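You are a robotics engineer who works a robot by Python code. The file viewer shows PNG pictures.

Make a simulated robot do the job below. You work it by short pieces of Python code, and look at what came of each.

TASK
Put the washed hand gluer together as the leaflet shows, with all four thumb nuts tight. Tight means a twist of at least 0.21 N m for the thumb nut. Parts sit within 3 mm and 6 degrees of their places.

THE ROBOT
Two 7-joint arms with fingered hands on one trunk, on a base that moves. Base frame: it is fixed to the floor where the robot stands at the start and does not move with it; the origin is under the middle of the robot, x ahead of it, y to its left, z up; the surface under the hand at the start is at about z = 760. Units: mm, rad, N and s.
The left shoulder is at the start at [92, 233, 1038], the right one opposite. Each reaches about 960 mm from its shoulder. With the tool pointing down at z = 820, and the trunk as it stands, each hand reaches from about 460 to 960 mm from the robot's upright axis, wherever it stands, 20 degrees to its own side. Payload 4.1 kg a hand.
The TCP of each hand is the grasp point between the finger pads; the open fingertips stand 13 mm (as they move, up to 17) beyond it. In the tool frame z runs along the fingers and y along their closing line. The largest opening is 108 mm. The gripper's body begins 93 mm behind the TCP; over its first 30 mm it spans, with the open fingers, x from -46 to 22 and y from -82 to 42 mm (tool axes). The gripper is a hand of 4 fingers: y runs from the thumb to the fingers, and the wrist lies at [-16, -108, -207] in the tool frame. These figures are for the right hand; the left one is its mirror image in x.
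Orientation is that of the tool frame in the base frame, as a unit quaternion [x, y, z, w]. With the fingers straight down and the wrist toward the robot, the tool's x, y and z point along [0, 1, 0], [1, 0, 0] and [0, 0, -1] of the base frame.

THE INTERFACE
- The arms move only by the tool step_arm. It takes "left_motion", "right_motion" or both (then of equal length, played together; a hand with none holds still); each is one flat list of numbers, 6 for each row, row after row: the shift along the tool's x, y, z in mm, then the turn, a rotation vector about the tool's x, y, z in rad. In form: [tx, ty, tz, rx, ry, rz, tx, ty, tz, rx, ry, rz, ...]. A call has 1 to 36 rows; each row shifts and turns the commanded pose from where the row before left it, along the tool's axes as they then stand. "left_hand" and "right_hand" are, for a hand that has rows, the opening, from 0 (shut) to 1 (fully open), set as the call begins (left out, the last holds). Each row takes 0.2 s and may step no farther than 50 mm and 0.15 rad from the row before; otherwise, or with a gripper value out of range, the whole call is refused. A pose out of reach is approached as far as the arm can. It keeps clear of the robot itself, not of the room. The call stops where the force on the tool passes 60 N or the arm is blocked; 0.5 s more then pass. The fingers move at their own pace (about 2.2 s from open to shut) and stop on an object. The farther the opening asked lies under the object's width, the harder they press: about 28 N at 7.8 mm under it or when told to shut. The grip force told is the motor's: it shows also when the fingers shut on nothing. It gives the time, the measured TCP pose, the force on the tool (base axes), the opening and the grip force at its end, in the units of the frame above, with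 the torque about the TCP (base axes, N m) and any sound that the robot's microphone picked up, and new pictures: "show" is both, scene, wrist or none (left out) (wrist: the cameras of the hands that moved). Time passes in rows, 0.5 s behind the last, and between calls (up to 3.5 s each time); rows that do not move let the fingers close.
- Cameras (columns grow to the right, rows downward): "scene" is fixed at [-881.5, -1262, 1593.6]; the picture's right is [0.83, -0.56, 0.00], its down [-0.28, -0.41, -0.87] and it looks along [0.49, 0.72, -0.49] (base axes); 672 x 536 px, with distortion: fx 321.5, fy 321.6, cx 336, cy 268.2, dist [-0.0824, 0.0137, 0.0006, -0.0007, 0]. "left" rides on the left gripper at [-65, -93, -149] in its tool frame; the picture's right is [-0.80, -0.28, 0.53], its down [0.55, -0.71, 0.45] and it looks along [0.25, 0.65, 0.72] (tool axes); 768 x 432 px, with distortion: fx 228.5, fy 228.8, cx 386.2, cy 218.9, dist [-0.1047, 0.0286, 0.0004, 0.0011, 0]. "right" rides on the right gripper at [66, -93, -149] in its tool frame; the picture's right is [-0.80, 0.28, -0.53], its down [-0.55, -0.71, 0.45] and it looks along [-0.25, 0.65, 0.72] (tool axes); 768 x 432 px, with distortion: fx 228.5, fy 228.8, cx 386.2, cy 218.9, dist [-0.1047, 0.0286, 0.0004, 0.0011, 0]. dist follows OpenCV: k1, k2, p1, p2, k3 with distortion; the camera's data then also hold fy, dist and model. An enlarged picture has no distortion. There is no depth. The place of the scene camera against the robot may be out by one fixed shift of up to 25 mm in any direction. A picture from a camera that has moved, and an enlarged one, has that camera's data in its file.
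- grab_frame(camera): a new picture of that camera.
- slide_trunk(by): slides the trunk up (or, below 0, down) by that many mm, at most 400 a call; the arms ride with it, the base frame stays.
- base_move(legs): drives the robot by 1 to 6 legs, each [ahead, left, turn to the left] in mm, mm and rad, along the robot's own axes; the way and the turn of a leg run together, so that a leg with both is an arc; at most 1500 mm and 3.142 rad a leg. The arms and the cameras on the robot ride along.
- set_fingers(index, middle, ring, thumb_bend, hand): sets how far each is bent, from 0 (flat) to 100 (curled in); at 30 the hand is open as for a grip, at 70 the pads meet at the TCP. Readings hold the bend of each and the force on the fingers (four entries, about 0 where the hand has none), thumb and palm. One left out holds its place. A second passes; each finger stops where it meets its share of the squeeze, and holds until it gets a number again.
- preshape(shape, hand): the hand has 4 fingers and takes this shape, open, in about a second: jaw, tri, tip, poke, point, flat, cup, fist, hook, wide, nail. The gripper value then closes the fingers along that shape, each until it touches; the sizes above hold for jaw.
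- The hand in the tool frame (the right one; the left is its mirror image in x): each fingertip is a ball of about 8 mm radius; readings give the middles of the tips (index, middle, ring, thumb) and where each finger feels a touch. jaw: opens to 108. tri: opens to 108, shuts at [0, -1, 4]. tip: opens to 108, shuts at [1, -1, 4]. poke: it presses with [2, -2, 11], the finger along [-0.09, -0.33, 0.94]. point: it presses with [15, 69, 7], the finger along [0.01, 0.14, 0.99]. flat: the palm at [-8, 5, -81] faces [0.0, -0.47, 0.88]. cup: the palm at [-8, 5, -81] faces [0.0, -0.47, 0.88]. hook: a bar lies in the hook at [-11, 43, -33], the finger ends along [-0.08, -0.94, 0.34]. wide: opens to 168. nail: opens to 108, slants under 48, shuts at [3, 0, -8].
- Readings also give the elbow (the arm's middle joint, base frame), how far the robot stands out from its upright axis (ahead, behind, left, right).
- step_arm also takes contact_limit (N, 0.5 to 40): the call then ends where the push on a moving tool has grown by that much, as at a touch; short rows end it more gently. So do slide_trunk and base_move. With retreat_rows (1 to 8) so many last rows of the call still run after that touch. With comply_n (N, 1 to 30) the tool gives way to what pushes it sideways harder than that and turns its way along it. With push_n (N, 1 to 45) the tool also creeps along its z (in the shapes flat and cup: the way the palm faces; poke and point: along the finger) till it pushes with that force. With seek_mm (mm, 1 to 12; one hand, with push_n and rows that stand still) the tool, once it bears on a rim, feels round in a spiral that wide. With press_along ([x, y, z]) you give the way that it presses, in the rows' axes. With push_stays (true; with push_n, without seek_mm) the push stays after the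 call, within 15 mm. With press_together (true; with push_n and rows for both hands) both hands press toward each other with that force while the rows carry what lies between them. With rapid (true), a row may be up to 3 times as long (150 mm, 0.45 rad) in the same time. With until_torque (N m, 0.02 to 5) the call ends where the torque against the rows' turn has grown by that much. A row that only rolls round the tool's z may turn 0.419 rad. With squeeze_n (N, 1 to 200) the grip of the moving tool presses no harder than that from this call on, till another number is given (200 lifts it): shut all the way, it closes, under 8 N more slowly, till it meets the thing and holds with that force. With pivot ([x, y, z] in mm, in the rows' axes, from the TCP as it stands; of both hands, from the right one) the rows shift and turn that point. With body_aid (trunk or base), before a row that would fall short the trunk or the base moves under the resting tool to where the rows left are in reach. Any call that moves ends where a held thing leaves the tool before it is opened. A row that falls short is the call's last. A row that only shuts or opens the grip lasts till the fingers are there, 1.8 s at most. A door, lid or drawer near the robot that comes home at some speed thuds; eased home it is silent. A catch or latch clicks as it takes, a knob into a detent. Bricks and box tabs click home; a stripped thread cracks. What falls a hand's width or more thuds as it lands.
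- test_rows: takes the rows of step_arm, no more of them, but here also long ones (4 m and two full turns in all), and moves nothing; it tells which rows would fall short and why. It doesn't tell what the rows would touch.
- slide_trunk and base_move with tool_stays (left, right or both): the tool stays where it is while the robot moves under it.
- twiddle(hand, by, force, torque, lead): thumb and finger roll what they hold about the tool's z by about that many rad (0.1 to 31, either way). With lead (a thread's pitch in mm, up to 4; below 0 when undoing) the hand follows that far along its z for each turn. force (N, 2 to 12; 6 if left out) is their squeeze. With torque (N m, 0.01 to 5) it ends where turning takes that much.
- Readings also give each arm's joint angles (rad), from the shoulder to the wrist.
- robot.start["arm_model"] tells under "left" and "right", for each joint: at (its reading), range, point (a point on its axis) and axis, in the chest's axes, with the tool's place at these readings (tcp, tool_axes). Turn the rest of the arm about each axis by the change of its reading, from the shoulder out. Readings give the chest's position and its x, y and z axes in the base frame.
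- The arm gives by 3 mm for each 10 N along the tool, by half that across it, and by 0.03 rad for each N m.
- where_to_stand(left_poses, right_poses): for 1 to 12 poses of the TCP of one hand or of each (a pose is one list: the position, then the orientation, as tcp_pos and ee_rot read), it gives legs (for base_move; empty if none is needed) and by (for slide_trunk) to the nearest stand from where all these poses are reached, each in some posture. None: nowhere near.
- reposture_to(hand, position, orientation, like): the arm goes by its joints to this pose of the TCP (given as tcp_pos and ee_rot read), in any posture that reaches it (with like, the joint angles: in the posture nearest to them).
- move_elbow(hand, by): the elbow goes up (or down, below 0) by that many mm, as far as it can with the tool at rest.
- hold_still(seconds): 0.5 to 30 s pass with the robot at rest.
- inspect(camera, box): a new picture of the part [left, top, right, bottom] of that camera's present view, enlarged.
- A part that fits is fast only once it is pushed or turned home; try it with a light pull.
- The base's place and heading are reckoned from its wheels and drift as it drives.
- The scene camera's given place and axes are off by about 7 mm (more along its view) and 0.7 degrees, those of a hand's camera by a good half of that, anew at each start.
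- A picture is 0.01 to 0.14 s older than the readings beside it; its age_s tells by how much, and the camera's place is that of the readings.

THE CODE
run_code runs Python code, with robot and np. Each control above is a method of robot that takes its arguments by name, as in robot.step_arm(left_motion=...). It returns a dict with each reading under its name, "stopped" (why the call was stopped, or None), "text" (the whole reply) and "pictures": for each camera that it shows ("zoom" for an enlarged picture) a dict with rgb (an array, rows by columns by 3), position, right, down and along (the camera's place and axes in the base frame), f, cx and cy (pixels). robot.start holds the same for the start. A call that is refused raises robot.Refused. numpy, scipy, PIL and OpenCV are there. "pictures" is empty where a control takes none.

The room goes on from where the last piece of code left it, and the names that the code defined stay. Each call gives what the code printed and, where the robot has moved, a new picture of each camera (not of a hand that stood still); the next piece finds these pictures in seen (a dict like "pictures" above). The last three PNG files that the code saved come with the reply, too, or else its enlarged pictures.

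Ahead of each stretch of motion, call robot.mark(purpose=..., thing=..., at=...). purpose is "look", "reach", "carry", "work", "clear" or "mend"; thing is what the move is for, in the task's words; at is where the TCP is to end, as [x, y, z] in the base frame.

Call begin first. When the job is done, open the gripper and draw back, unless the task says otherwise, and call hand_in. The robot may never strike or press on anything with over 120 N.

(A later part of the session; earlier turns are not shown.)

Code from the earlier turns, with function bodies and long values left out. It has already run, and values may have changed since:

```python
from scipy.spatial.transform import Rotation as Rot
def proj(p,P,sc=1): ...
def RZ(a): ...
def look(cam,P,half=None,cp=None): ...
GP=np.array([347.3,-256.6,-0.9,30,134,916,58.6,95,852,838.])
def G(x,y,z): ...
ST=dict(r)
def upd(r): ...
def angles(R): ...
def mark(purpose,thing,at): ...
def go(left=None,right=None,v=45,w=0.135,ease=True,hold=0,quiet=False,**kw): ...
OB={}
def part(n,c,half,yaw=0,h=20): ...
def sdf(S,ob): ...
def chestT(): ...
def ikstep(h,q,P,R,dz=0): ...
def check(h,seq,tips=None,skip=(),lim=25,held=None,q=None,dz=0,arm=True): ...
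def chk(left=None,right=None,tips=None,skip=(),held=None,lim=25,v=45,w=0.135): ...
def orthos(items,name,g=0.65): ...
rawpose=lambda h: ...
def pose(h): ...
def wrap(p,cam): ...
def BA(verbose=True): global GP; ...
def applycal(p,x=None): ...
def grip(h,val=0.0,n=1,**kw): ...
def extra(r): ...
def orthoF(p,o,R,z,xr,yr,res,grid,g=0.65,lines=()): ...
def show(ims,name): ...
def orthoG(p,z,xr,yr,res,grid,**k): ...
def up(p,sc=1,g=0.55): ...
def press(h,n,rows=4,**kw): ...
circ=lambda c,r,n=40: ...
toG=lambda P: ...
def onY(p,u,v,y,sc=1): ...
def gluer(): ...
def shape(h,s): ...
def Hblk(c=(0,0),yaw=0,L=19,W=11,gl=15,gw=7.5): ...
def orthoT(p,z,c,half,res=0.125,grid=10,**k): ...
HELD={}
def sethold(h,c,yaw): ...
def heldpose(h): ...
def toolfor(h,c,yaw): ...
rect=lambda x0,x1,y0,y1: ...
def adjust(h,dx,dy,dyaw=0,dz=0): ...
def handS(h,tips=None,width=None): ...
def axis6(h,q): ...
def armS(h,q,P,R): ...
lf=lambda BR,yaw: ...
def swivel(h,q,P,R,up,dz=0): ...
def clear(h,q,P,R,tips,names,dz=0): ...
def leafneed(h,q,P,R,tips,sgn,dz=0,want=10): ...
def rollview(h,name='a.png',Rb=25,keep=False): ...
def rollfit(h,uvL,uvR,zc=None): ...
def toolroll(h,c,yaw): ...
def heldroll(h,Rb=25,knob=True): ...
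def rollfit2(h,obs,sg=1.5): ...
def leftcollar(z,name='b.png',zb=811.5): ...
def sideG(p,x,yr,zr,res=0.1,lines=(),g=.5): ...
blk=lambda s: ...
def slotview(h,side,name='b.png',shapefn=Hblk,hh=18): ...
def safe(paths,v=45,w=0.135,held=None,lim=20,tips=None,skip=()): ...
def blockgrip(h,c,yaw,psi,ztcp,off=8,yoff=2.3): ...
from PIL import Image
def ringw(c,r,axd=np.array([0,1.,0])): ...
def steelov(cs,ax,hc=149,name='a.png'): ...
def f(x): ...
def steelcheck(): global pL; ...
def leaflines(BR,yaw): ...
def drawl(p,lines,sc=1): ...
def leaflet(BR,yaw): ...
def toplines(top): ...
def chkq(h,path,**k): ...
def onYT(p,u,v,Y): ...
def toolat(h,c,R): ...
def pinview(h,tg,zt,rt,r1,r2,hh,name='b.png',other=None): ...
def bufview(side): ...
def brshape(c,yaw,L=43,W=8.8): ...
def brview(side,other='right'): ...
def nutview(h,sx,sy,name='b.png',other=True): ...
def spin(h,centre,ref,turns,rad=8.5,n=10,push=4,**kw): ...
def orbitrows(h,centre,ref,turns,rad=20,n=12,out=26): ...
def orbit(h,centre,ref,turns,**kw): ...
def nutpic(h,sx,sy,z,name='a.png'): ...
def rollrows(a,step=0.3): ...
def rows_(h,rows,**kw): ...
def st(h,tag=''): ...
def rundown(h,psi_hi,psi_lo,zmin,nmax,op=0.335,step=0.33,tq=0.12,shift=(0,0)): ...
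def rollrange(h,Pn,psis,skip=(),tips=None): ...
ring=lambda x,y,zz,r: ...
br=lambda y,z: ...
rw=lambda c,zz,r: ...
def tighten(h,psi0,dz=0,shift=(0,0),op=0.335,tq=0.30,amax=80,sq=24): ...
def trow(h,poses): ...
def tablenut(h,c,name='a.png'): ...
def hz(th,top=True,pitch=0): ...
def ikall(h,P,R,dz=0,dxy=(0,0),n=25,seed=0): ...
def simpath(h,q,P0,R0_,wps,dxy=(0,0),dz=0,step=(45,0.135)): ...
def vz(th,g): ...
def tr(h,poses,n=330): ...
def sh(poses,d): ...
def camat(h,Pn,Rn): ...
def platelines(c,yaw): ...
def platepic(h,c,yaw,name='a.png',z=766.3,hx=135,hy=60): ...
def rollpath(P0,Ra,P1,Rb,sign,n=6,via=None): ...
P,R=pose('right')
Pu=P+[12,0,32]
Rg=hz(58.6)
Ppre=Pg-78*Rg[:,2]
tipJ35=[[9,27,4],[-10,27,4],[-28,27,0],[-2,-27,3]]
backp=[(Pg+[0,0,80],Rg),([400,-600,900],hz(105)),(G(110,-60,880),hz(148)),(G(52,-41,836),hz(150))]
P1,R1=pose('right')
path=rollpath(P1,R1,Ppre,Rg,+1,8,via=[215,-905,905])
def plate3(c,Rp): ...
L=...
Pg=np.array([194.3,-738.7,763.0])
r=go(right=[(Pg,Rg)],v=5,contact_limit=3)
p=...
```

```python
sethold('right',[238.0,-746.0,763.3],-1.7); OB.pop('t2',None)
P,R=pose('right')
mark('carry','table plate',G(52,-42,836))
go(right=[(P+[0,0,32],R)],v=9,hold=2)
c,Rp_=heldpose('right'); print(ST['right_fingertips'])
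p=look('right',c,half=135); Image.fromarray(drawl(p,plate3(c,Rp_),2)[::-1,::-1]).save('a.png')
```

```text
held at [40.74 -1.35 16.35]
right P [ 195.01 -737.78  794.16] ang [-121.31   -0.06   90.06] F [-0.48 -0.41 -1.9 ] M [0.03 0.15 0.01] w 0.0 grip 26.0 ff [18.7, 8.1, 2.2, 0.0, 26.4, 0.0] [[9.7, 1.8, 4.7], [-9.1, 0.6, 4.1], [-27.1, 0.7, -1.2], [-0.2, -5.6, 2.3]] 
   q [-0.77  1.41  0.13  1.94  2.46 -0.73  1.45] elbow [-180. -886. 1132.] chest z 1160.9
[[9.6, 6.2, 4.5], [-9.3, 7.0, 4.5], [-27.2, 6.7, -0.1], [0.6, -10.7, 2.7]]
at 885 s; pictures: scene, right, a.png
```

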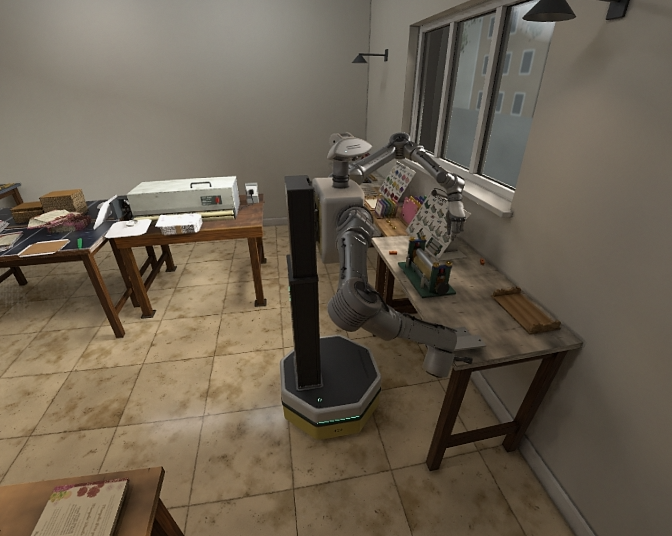

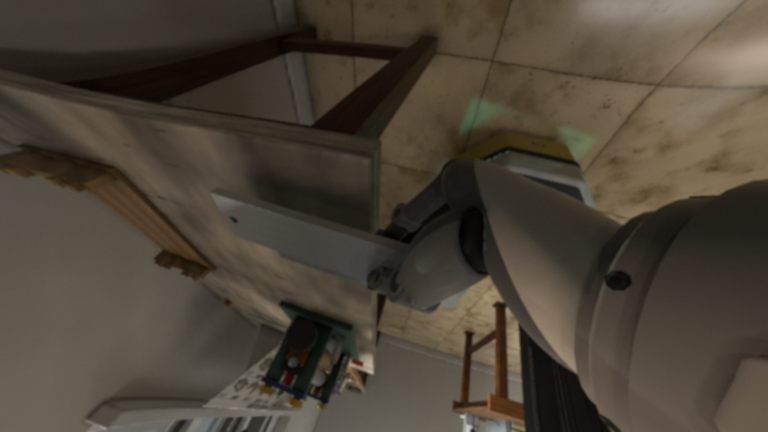

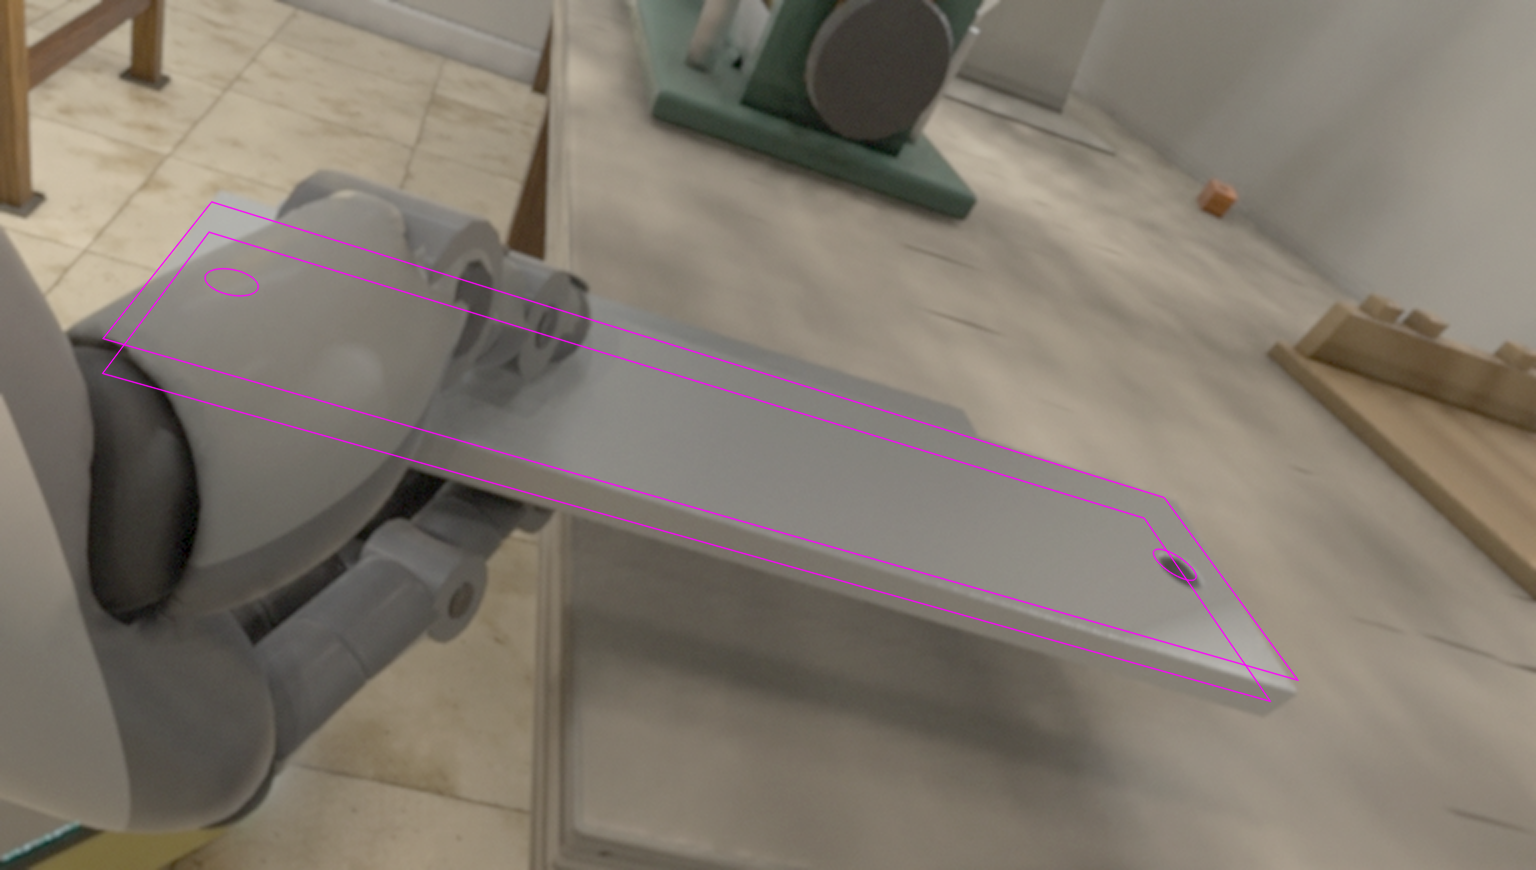

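```python
def pinpics(h,which,name='b.png'):
    ims=[]
    for sx,sy in which:
        z=839.9 if sx>0 else 851.8; x,y=59*sx,96.2*sy
        p=look(h,G(x,y,z-4),half=30)
        if p is None: continue
        ims.append(orthoG(p,z,(round(x-12),round(x+12)),(round(y-12),round(y+12)),0.06,4,g=.8,lines=[circ((x,y),2.25)]))
    show(ims,name)
pinpics('left',[(1,1),(1,-1),(-1,1),(-1,-1)])
def platesph(h):
    c,Rh=HELD[h]; return [np.r_[c+Rh@[a,b,0],4] for a in np.linspace(-104,104,12) for b in(-24,0,24)]
Pt,Rt=toolfor('right',G(59,0,853),90+GP[2]); print(Pt,angles(Rt),toG(Pt))
P,R=pose('right'); th=lambda a:RZ(a-90-GP[2])@Rt
path=[(P+[15,5,45],th(2),25),([380,-640,870],th(40),80),([462,-470,872],th(78),60),(Pt+[38,-22,10],th(89),25),(Pt,Rt)]
ok=safe({'right':path},v=38,w=0.11,held=platesph('right'),lim=30)
print(tr('right',[(a[0],a[1]) for a in path]+[(Pt+[0,0,-17],Rt),(Pt+[0,0,-20]-70*Rt[:,2],Rt)]))
```

```text
[ 397.85 -301.26  851.62] [-29.84   0.02  90.06] [ 53.11 -43.5  851.62]
right rows 20 ik err 0.2 end q [ 1.07  0.47 -0.97  1.17  2.03 -1.78  1.42] 
   near: {'table': (23.4, 0, (9, 22, -20)), 'pinBR': (-7.1, 19, (-31, 33, -36)), 'pinBL': (10.0, 19, (131, -1, 68)), 'postBR': (13.9, 18, (-62, -1, -14)), 'postBL': (20.0, 19, (119, -1, 89)), 'studBR': (21.2, 18, (-62, -1, -14)), 'glue': (5.8, 19, (-27, 7, 1)), 'steel': (12.0, 19, (-27, 7, 1)), 'blkR': (21.6, 19, (-62, -1, -14)), 'studBL': (24.1, 19, (119, -1, 89)), 'trough': (26.8, 19, (-29, 21, -15)), 'blkL': (21.6, 19, (119, -1, 89))}
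every row is in reach
at 885 s; pictures: scene, b.png
```

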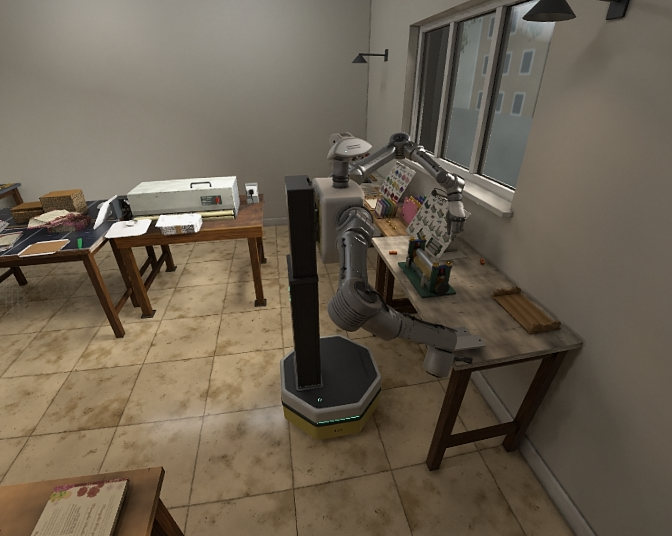

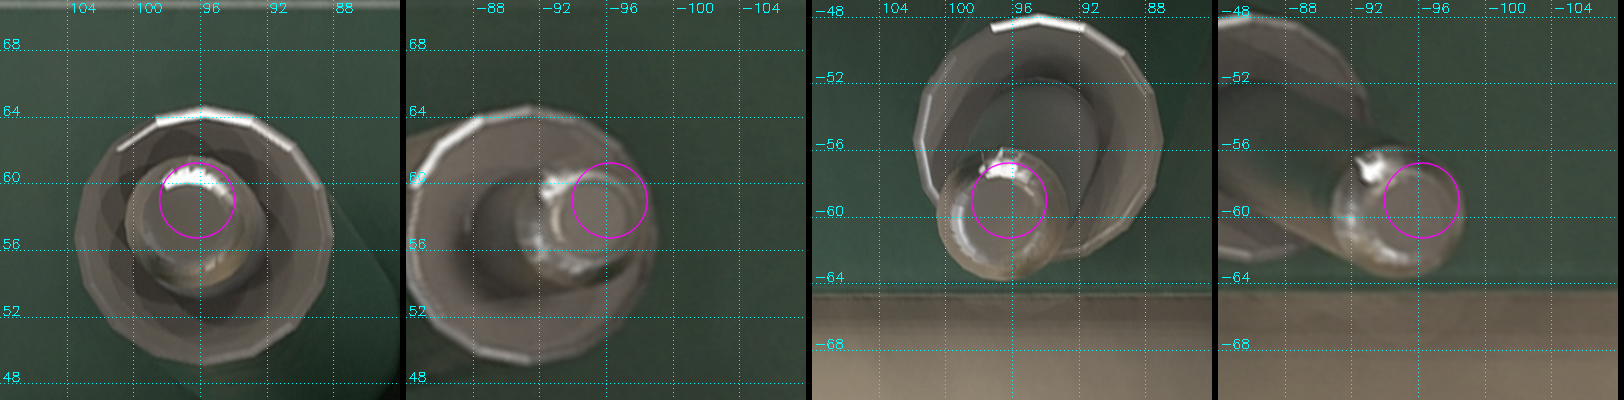

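```python
P,R=pose('right')
mark('mend','table plate',[196.5,-741,762.5])
go(right=[([185.7,-738.8,772],R,8),([185.7,-738.8,762.2],R)],v=8)
r=rows_('right',[[0.]*6]*2,right_hand=0.15); st('right')
c=np.array([229.0,-746.0,763.2])
p=look('right',c,half=135); Image.fromarray(drawl(p,plate3(c,RZ(-1.7))+[[[219.5,-600,760],[219.5,-815,760],[400,-815,760]]],2)[::-1,::-1]).save('a.png'); print(ST['right_fingertips'],pose('right')[0])
```

```text
right P [ 185.19 -739.31  762.52] ang [-121.81    0.3    89.84] F [-0.23  0.55 -0.6 ] M [0.02 0.11 0.  ] w 0.0 grip 25.9 ff [17.8, 7.9, 2.6, 0.0, 26.6, 0.0] [[9.4, 2.2, 5.2], [-9.2, 0.4, 5.3], [-27.9, 1.5, -0.4], [0.0, -5.9, 3.6]] 
   q [-0.71  1.35  0.04  1.9   2.41 -0.73  1.42] elbow [-190. -880. 1109.] chest z 1160.9
 t 888.0 G [-157.5 -482.1  761.7] ang [-121.8    0.1   89.9] F [0.7, -0.5, 0.5] M [-0.01, 0.0, 0.0] w 18.0 g 0.0  
[[9.1, 16.1, 4.0], [-10.1, 15.6, 3.6], [-26.4, 15.9, 0.8], [-0.4, -18.1, 2.4]] [ 185.22 -738.89  762.35]
at 888 s; pictures: scene, right, a.png
```

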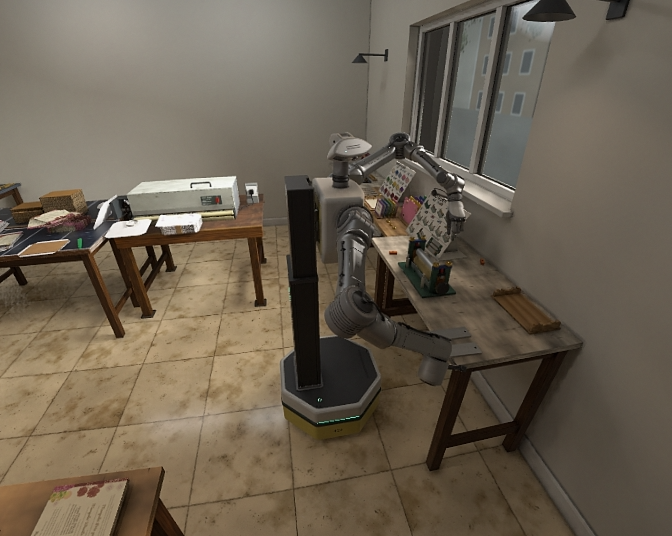

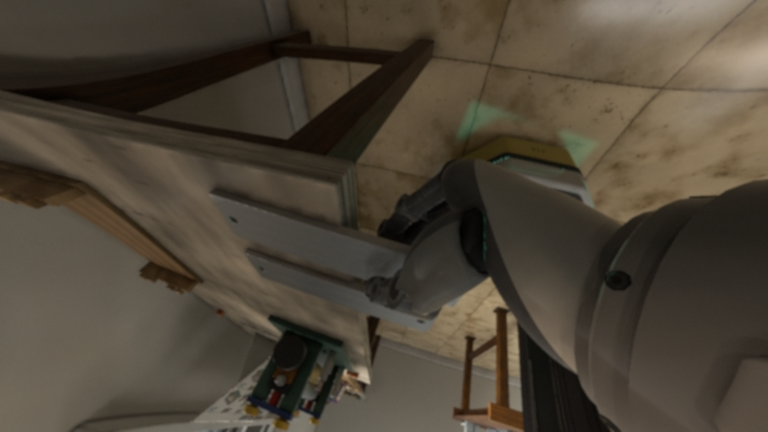

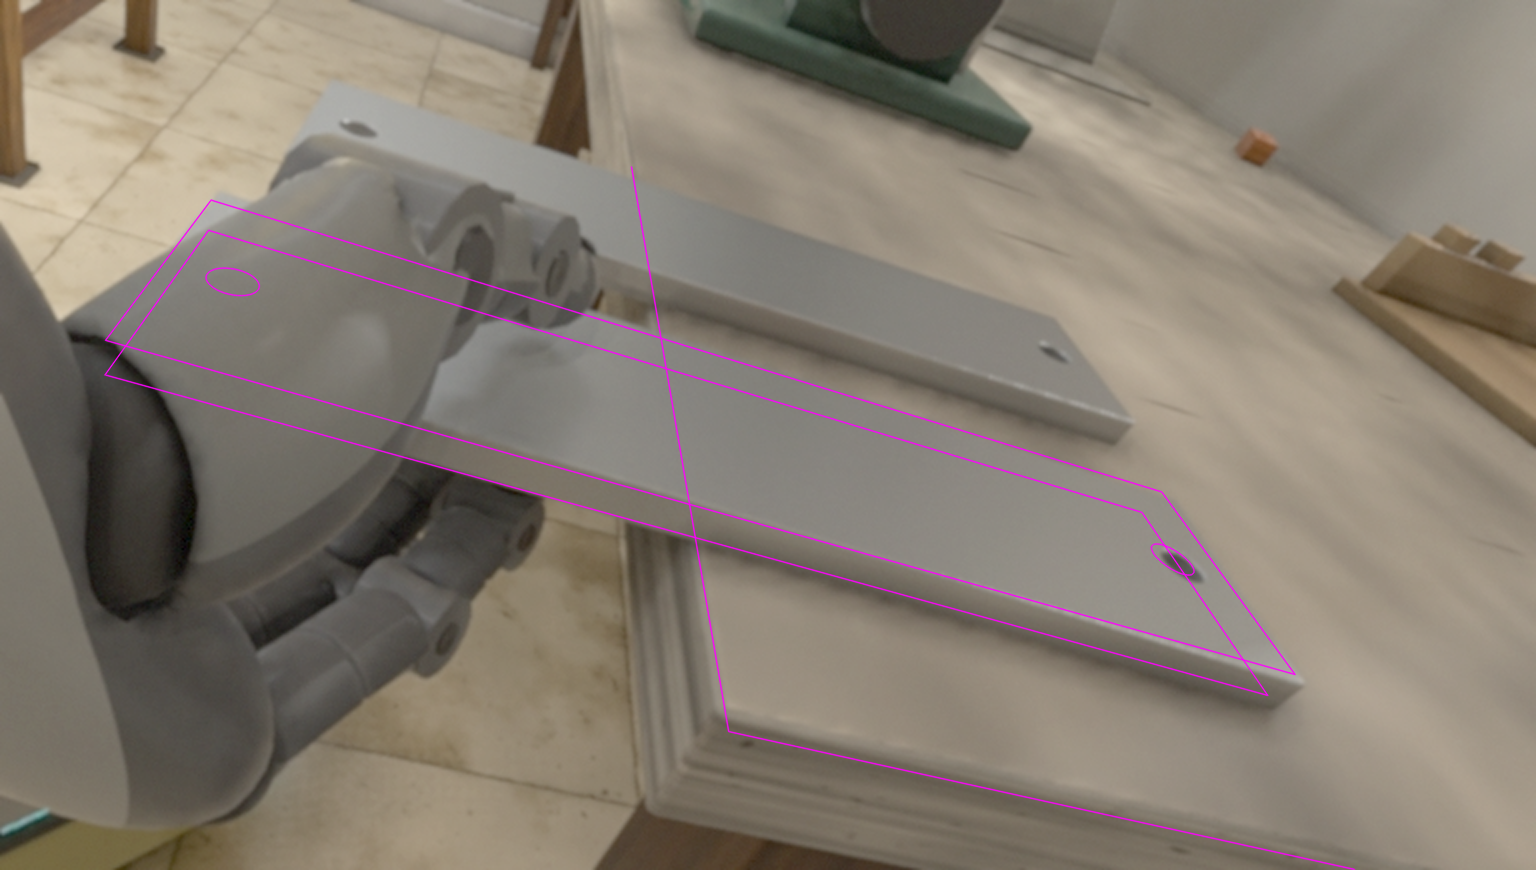

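```python
r=go(right=[([197.5,-741.0,762.6],hz(58.7))],v=4,contact_limit=2.5)
grip('right',0.0,n=4,squeeze_n=26)
c=np.array([231.0,-746.3,763.2])
p=look('right',c,half=135); Image.fromarray(drawl(p,plate3(c,RZ(-2.3))+[[[219.5,-600,760],[219.5,-815,760],[400,-815,760]]],2)[::-1,::-1]).save('a.png')
```

```text
right P [ 197.48 -740.9   762.2 ] ang [-121.21    0.06   89.91] F [ 0.64 -0.49 -0.3 ] M [ 0.   -0.01  0.02] w 18.2 grip 0.1 ff [0.1, 0.1, 0.0, 0.0, 0.0, 0.0]  
   q [-0.66  1.36  0.02  1.88  2.4  -0.74  1.45] elbow [-176. -884. 1102.] chest z 1160.9
right P [ 197.71 -740.72  762.45] ang [-121.23    0.33   89.95] F [-0.18  0.68  0.  ] M [-0.03 -0.02  0.03] w 0.6 grip 26.0 ff [15.7, 7.0, 4.8, 0.0, 26.3, 0.0] [[9.2, 1.5, 3.3], [-10.1, 1.4, 4.0], [-27.0, 2.1, 1.0], [0.7, -5.6, 3.1]] 
   q [-0.66  1.35  0.02  1.88  2.4  -0.74  1.44] elbow [-181. -882. 1103.] chest z 1160.9
   tips [[9.1, 6.5, 3.8], [-11.7, 6.4, 4.1], [-27.9, 7.1, 0.7], [0.8, -10.8, 3.8]]
at 891 s; pictures: scene, right, a.png
```

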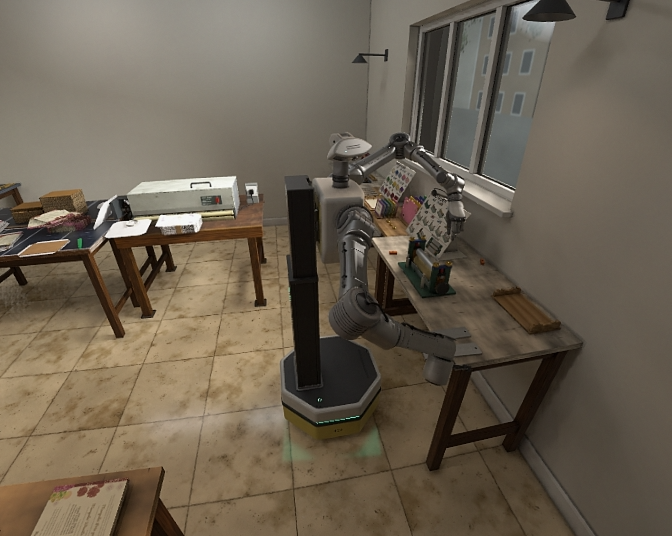

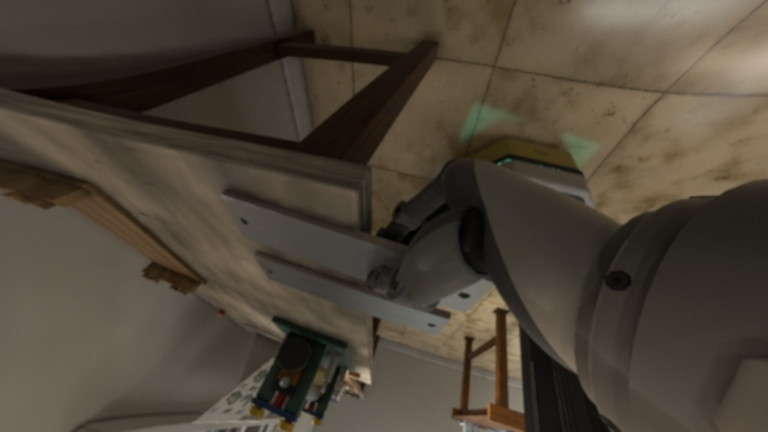

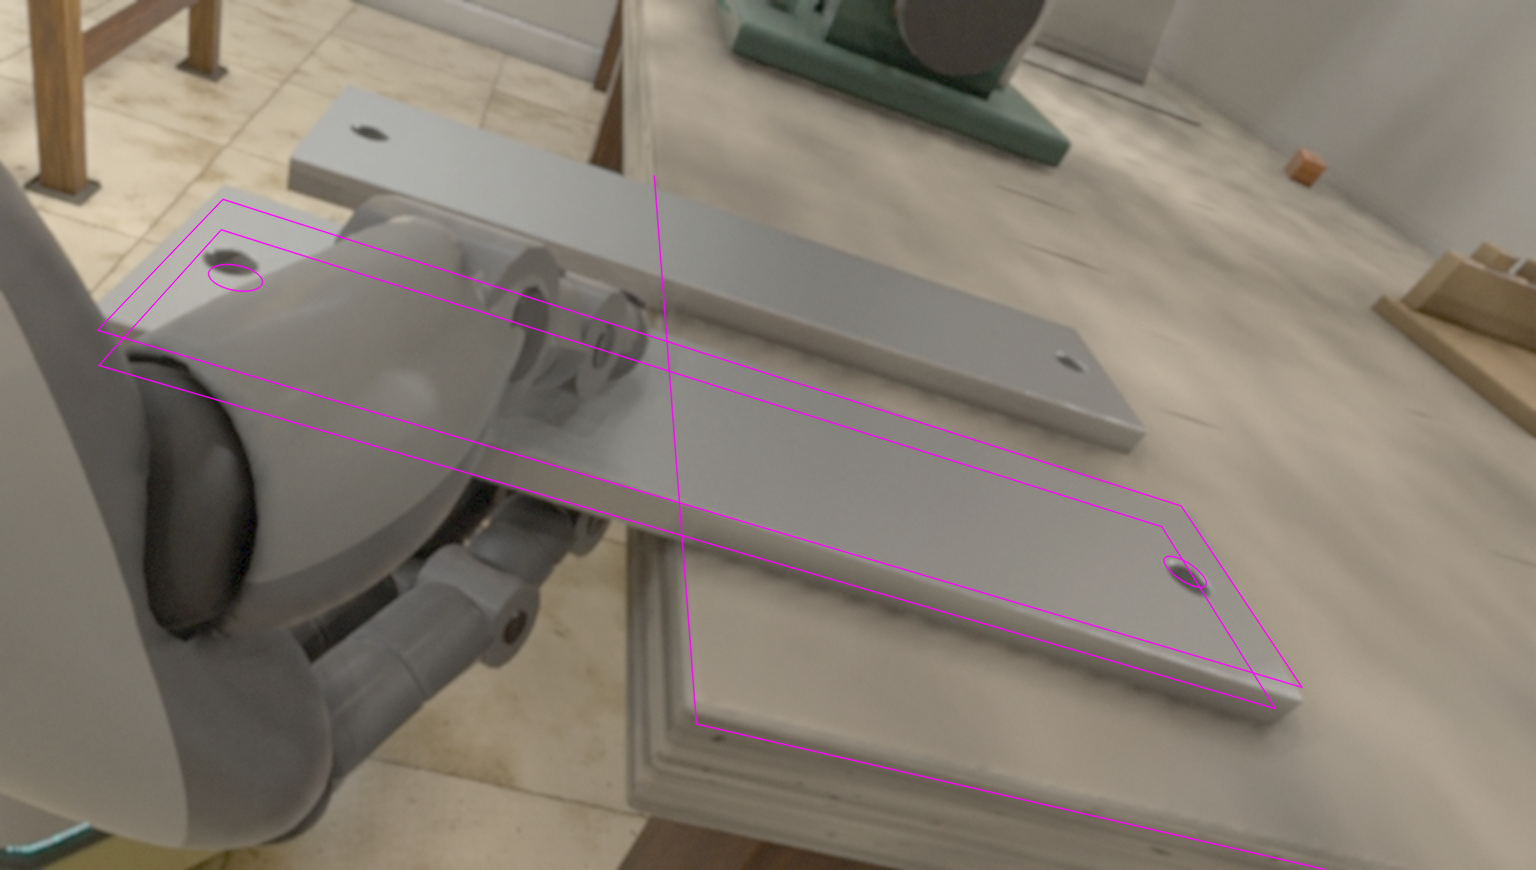

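```python
from scipy.optimize import least_squares
def fitplate(h,obs,reg=0.02):
    """obs: list of (picture, plate point, pixel in that picture at scale 1); refits HELD[h]"""
    c0,Rp0=heldpose(h)
    def res(x):
        c=c0+x[:3]; Rp=Rot.from_rotvec(x[3:]/100).as_matrix()@Rp0
        return np.r_[np.concatenate([(proj(applycal(p),c+Rp@np.array(X,float))-uv)*np.linalg.norm(c+Rp@np.array(X,float)-applycal(p)['position'])/p['f'] for p,X,uv in obs]),reg*x]
    s=least_squares(res,np.zeros(6)); c=c0+s.x[:3]; Rp=Rot.from_rotvec(s.x[3:]/100).as_matrix()@Rp0
    P,R=pose(h); HELD[h]=(R.T@(c-P),R.T@Rp)
    print('resid mm',s.fun[:-6].round(2),'\ncentre',c,'G',toG(c),'yaw/pitch/roll',Rot.from_matrix(Rp).as_euler('ZYX',degrees=True).round(2))
def unflip(p,u,v,sc=2):
    H,W=p['rgb'].shape[:2]; return np.array([(W*sc-1-u+.5)/sc-.5,(H*sc-1-v+.5)/sc-.5])
sethold('right',[231.0,-746.3,763.2],-2.3)
fitplate('right',[(p,(-96.2,0,3.15),unflip(p,230,262)),(p,(96.2,0,3.15),unflip(p,1187,580)),(p,(-108,27.75,3.15),unflip(p,224,186)),(p,(108,-27.75,3.15),unflip(p,1302,696)),(p,(108,-27.75,-3.15),unflip(p,1273,723)),(p,(108,27.75,3.15),unflip(p,1181,506))])
print(HELD['right'])
def carryback(zh=856):
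    Pt,Rt=toolfor('right',G(59,0,zh),90+GP[2]); P,R=pose('right'); th=lambda a:RZ(a-90-GP[2])@Rt
    return Pt,Rt,[(P+[0,0,18],R,8),(P+[25,5,60],th(3),25),([380,-640,875],th(40),80),([465,-470,880],th(78),60),(Pt+[42,-20,14],th(89),25),(Pt,Rt)]
Pt,Rt,path=carryback(); print(toG(Pt),angles(Rt))
ok=safe({'right':path},v=38,w=0.11,held=platesph('right'),lim=22)
print(chkq('right',path+[(Pt+[0,0,-19.8],Rt,0),(Pt+[0,0,-19.8]-70*Rt[:,2],Rt)],lim=14))
```

```text
held at [31.36 -0.58 12.49]
resid mm [-0.37 -0.48  0.25  0.52  0.62  0.42  0.34 -0.34 -0.03  1.11 -0.82 -1.27] 
centre [ 230.25 -747.49  764.31] G [-112.47 -490.49  764.31] yaw/pitch/roll [-2.9   0.71  0.86]
(array([31.34, -1.69, 11.08]), array([[ 0.88, -0.47,  0.02],
       [ 0.02, -0.02, -1.  ],
       [ 0.47,  0.88, -0.01]]))
[ 53.92 -32.82 853.65] [-28.58   1.37  89.53]
right rows 21 ik err 0.2 end q [ 1.09  0.45 -0.98  1.16  2.03 -1.77  1.39] 
   near: {'table': (5.8, 0, (9, 7, 5)), 'pinBR': (3.4, 20, (-32, 33, -35)), 'pinBL': (13.0, 20, (123, 0, 60)), 'postBR': (15.0, 19, (-72, -4, -17)), 'glue': (6.6, 20, (-28, 7, 2)), 'postBL': (20.0, 20, (111, 0, 82)), 'steel': (12.4, 20, (-28, 7, 2)), 'blkL': (21.6, 20, (111, 0, 82)), 'blkR': (21.6, 20, (-72, -4, -17))}
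right rows 20 ik err 0.5 end q [ 1.26  0.21 -1.02  0.41  1.94 -1.94  0.95]     near: {'table': (6.6, 0, (9, 11, -1)), 'pinBR': (4.2, 16, (-31, 29, -29))}
at 891 s; pictures: scene
```

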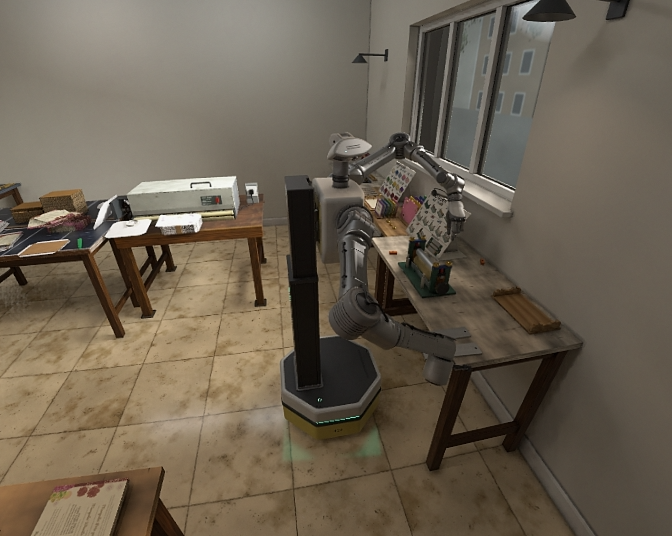

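```python
Pt,Rt=toolfor('right',G(59,0,856),90+GP[2]); P,R=pose('right'); th=lambda a:RZ(a-90-GP[2])@Rt
Ph=Pt-24*Rt[:,2]+[0,0,3]
path=[(P+[-2,0,55],R,14),([250,-720,860],th(8),40),([380,-640,880],th(40),80),([468,-470,882],th(78),60),(Ph+[28,-20,14],th(89),22),(Ph,Rt)]
mark('carry','table plate',Pt+[0,0,-20])
if safe({'right':path},v=36,w=0.11,held=platesph('right'),lim=22):
    go(right=path,v=36,w=0.11,hold=1)
def plateview(h,o,name='a.png'):
    c,Rp=heldpose(h); print('plate',toG(c).round(1),Rot.from_matrix(Rp).as_euler('ZYX',degrees=True).round(2)); out={}; rows=[]
    for cam in(h,o):
        ims=[]
        for s in(96.2,-96.2):
            p=look(cam,c+Rp@[s,0,3],half=40); out[cam,int(np.sign(s))]=p
            if p is not None: ims.append(drawl(p,plate3(c,Rp),1))
        rows.append(np.hstack(ims+[np.zeros_like(ims[0])]*(2-len(ims))) if all(i.shape==ims[0].shape for i in ims) else None)
        if rows[-1] is None:
            H=max(i.shape[0] for i in ims); rows[-1]=np.hstack([np.pad(i,((0,H-i.shape[0]),(0,768-i.shape[1]),(0,0))) for i in ims])
        print(cam,[i.shape for i in ims])
    W=max(r_.shape[1] for r_ in rows); Image.fromarray(np.vstack([np.pad(r_,((0,0),(0,W-r_.shape[1]),(0,0))) for r_ in rows])).save(name); return out
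PV=plateview('right','left')
```

```text
right rows 22 ik err 0.4 end q [ 1.13  0.43 -0.99  1.03  2.04 -1.81  1.31] 
   near: {'table': (5.7, 0, (9, 7, 5)), 'pinBL': (16.2, 21, (111, 0, 82)), 'postBR': (14.2, 21, (-72, -4, -17)), 'pinBR': (5.1, 21, (-30, 21, -15))}
right P [ 418.87 -302.81  857.72] ang [-28.59   1.3   90.08] F [ 0.26 -0.11 -3.  ] M [-0.05  0.04 -0.02] w 0.2 grip 26.4 ff [17.5, 8.0, 1.9, 0.0, 24.8, 0.0] [[10.2, 5.4, 5.1], [-8.4, 1.8, 3.9], [-27.0, 0.4, -1.0], [-0.7, -3.7, 3.2]] 
   q [ 1.13  0.46 -1.    1.08  2.06 -1.8   1.33] elbow [ 298. -593. 1041.] chest z 1161.0
plate [ 79.2 -12.2 860.1] [89.74 -0.2   0.51]
right [(435, 768, 3), (435, 768, 3)]
left [(435, 768, 3), (435, 768, 3)]
at 897 s; pictures: scene, right, a.png
```

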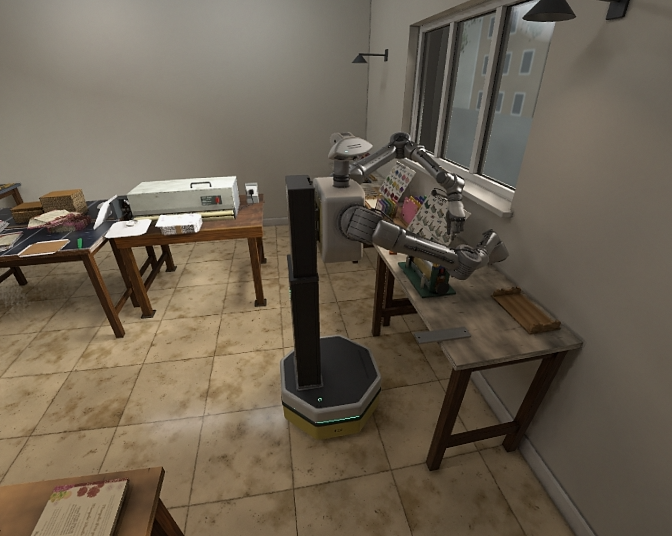

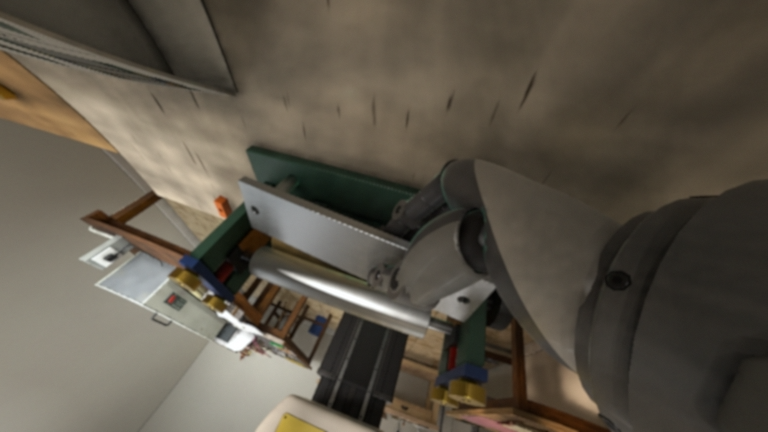

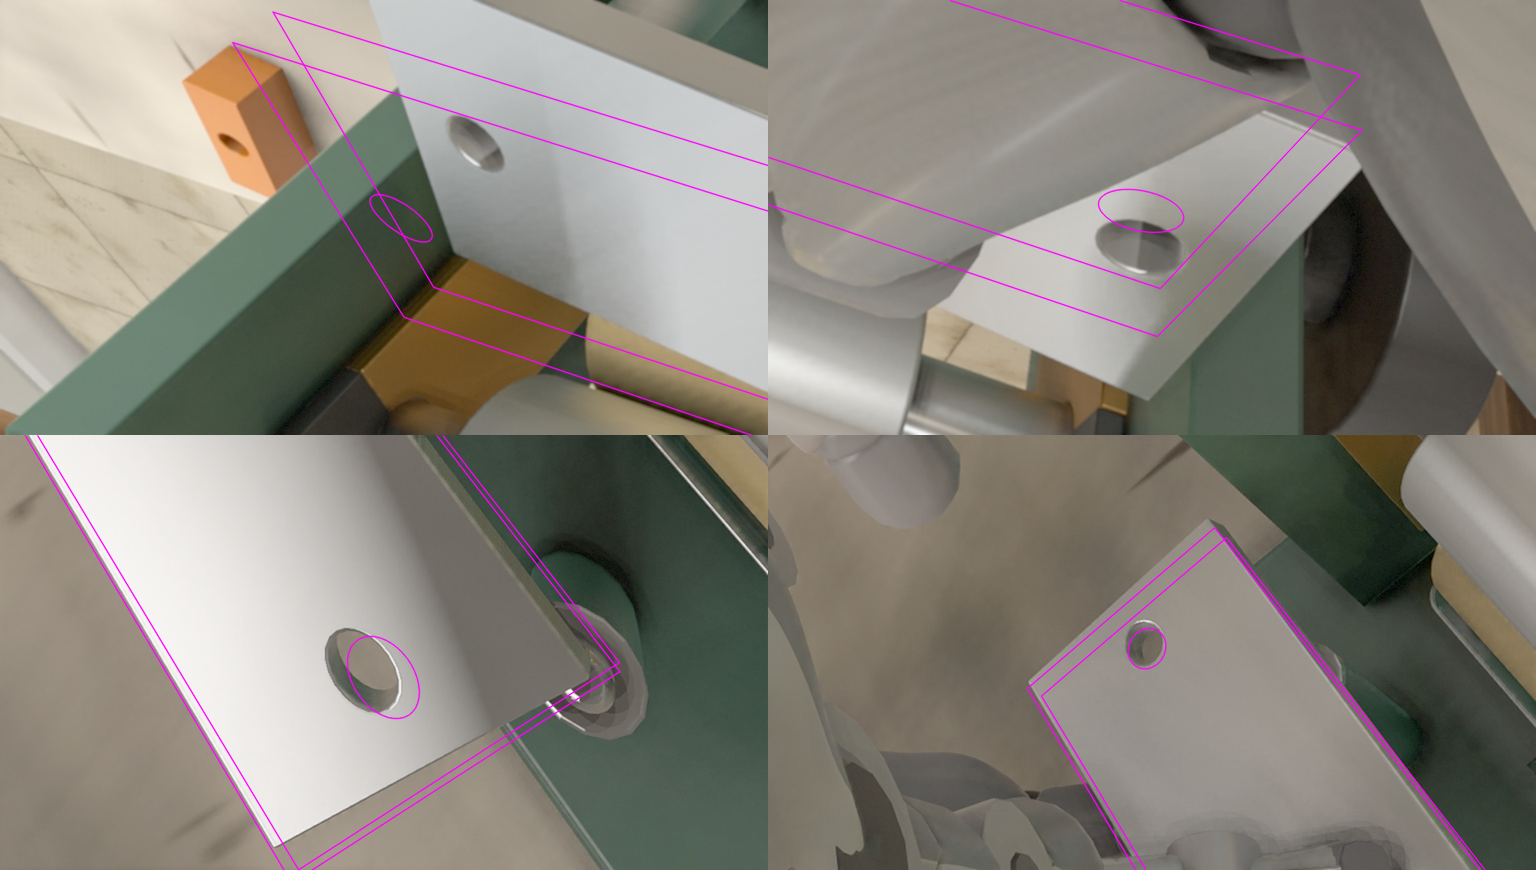

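```python
T_=3.15
fitplate('right',[(PV['right',1],(96.2,0,T_),(476,143)),(PV['right',1],(108,27.75,T_),(455,254)),(PV['right',-1],(-96.2,0,T_),(370,246)),(PV['right',-1],(-108,27.75,T_),(378,401)),
 (PV['left',1],(96.2,0,T_),(363,235)),(PV['left',1],(108,-27.75,T_),(275,412)),(PV['left',-1],(-96.2,0,T_),(376,209)),(PV['left',-1],(-108,-27.75,T_),(260,248)),(PV['left',-1],(-108,27.75,T_),(440,84))],reg=0.005)
print(HELD['right']); c,Rp=heldpose('right')
for a,b in((96.2,0),(-96.2,0),(108,27.75),(108,-27.75),(-108,27.75),(-108,-27.75)): print(a,b,toG(c+Rp@[a,b,-3.15]).round(1))
PV=plateview('right','left'); print(ST['right_fingertips'])
```

```text
resid mm [-1.79 -0.87 -1.38 -1.32  0.04 -0.48 -0.09 -0.93  0.75 -1.33  0.76 -0.58 -0.59 -0.82 -0.65 -0.91 -0.68 -0.85] 
centre [ 425.25 -270.93  855.25] G [ 80.36 -13.05 855.25] yaw/pitch/roll [88.45  4.74  6.44]
(array([30.98,  3.18,  9.65]), array([[ 0.89, -0.44,  0.15],
       [ 0.1 , -0.12, -0.99],
       [ 0.45,  0.89, -0.06]]))
96.2 0 [ 82.2  82.5 844.2]
-96.2 0 [  77.8 -109.1  860.1]
108 27.75 [ 54.9  95.2 846.3]
108 -27.75 [110.   93.4 840.1]
-108 27.75 [  50.  -120.   864.2]
-108 -27.75 [ 105.1 -121.8  858. ]
plate [ 80.4 -13.  855.3] [88.45  4.74  6.44]
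right [(435, 768, 3), (435, 768, 3)]
left [(435, 768, 3), (435, 768, 3)]
[[9.3, 8.6, 5.3], [-8.1, 7.1, 4.6], [-28.1, 6.0, 0.2], [1.1, -10.3, 4.0]]
at 897 s; pictures: a.png
```

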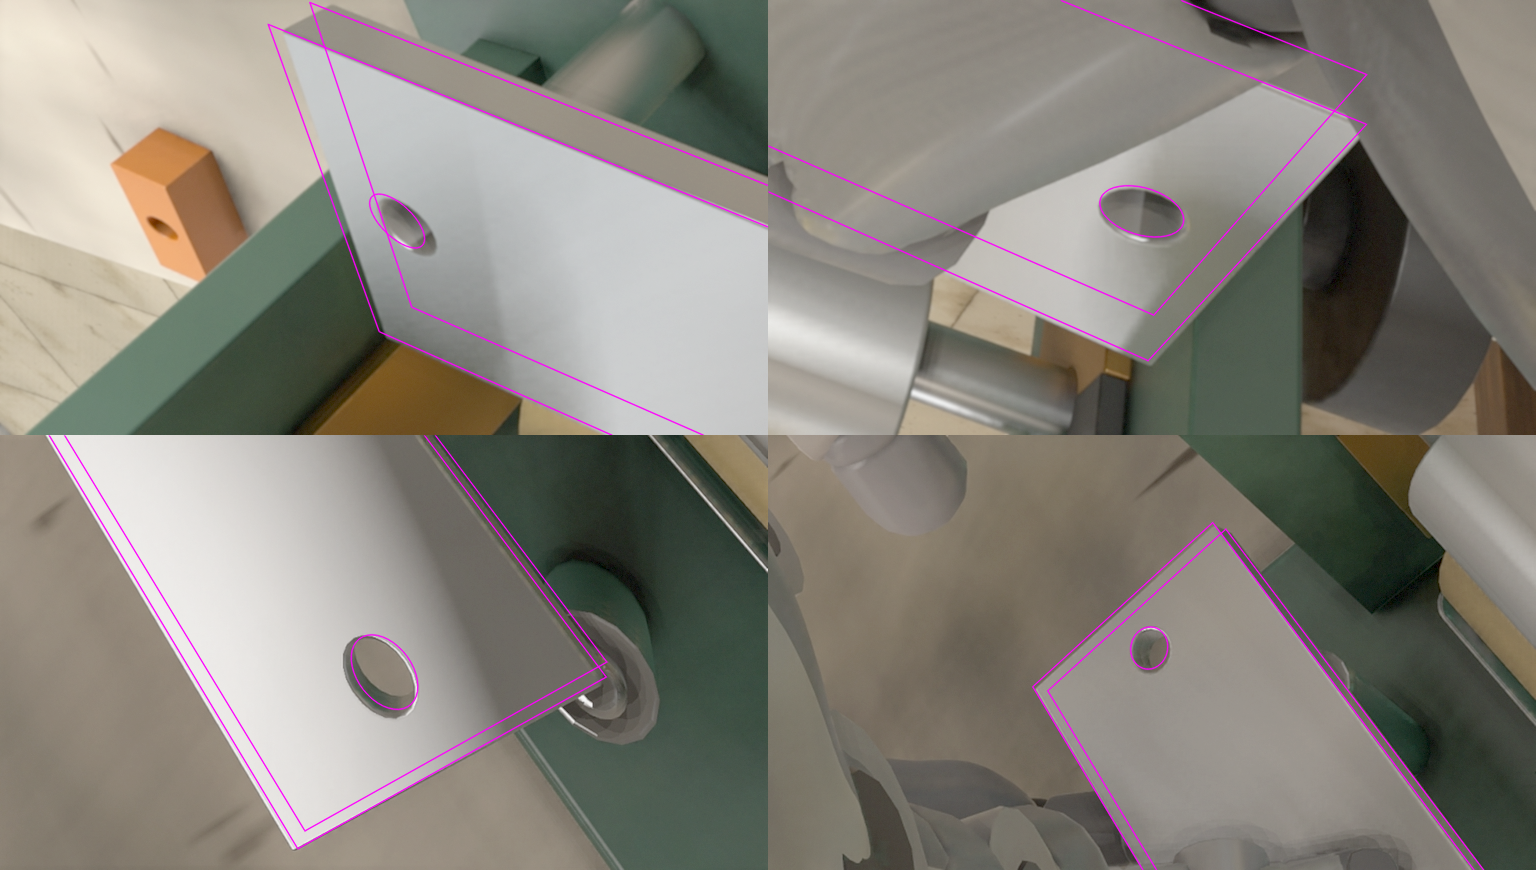

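```python
Pt,Rt=toolfor('right',G(58.3,0.4,850.5),90+GP[2]); print(toG(Pt),angles(Rt))
P,R=pose('right')
path=[(Pt-14*Rt[:,2]+[0,0,4],Rt,8),(Pt,Rt)]
if safe({'right':path},v=8,w=0.06,held=platesph('right'),lim=12):
    go(right=path,v=8,w=0.06,hold=0)
PV=plateview('right','left'); print(ST['right_fingertips'])
```

```text
[ 52.84 -31.74 849.69] [-26.73   8.43  86.45]
right rows 6 ik err 0.3 end q [ 1.08  0.51 -1.    1.25  2.02 -1.67  1.3 ] 
   near: {'pinBL': (7.2, 0, (112, 11, 78)), 'pinBR': (4.4, 0, (-30, 20, -15)), 'other arm': (51, 5), 'glue': (6.2, 5, (-28, 6, 2))}
right P [ 397.53 -288.56  849.65] ang [-26.79   8.69  86.29] F [-0.77 -0.75 -2.3 ] M [-0.05 -0.04  0.01] w 0.3 grip 25.7 ff [17.9, 7.3, 2.3, 0.1, 25.0, 0.1] [[9.3, 5.1, 4.3], [-7.5, 1.7, 4.0], [-26.0, -0.3, -0.8], [0.1, -4.2, 2.9]] 
   q [ 1.07  0.5  -0.98  1.28  2.   -1.67  1.32] elbow [ 290. -617. 1030.] chest z 1161.0
plate [ 58.2   1.3 850.6] [89.65 -0.16 -0.26]
right [(435, 768, 3), (435, 768, 3)]
left [(435, 768, 3), (435, 768, 3)]
[[9.3, 8.6, 5.3], [-8.1, 7.1, 4.6], [-27.1, 5.0, 0.2], [1.1, -10.3, 4.0]]
at 899 s; pictures: scene, right, a.png
```

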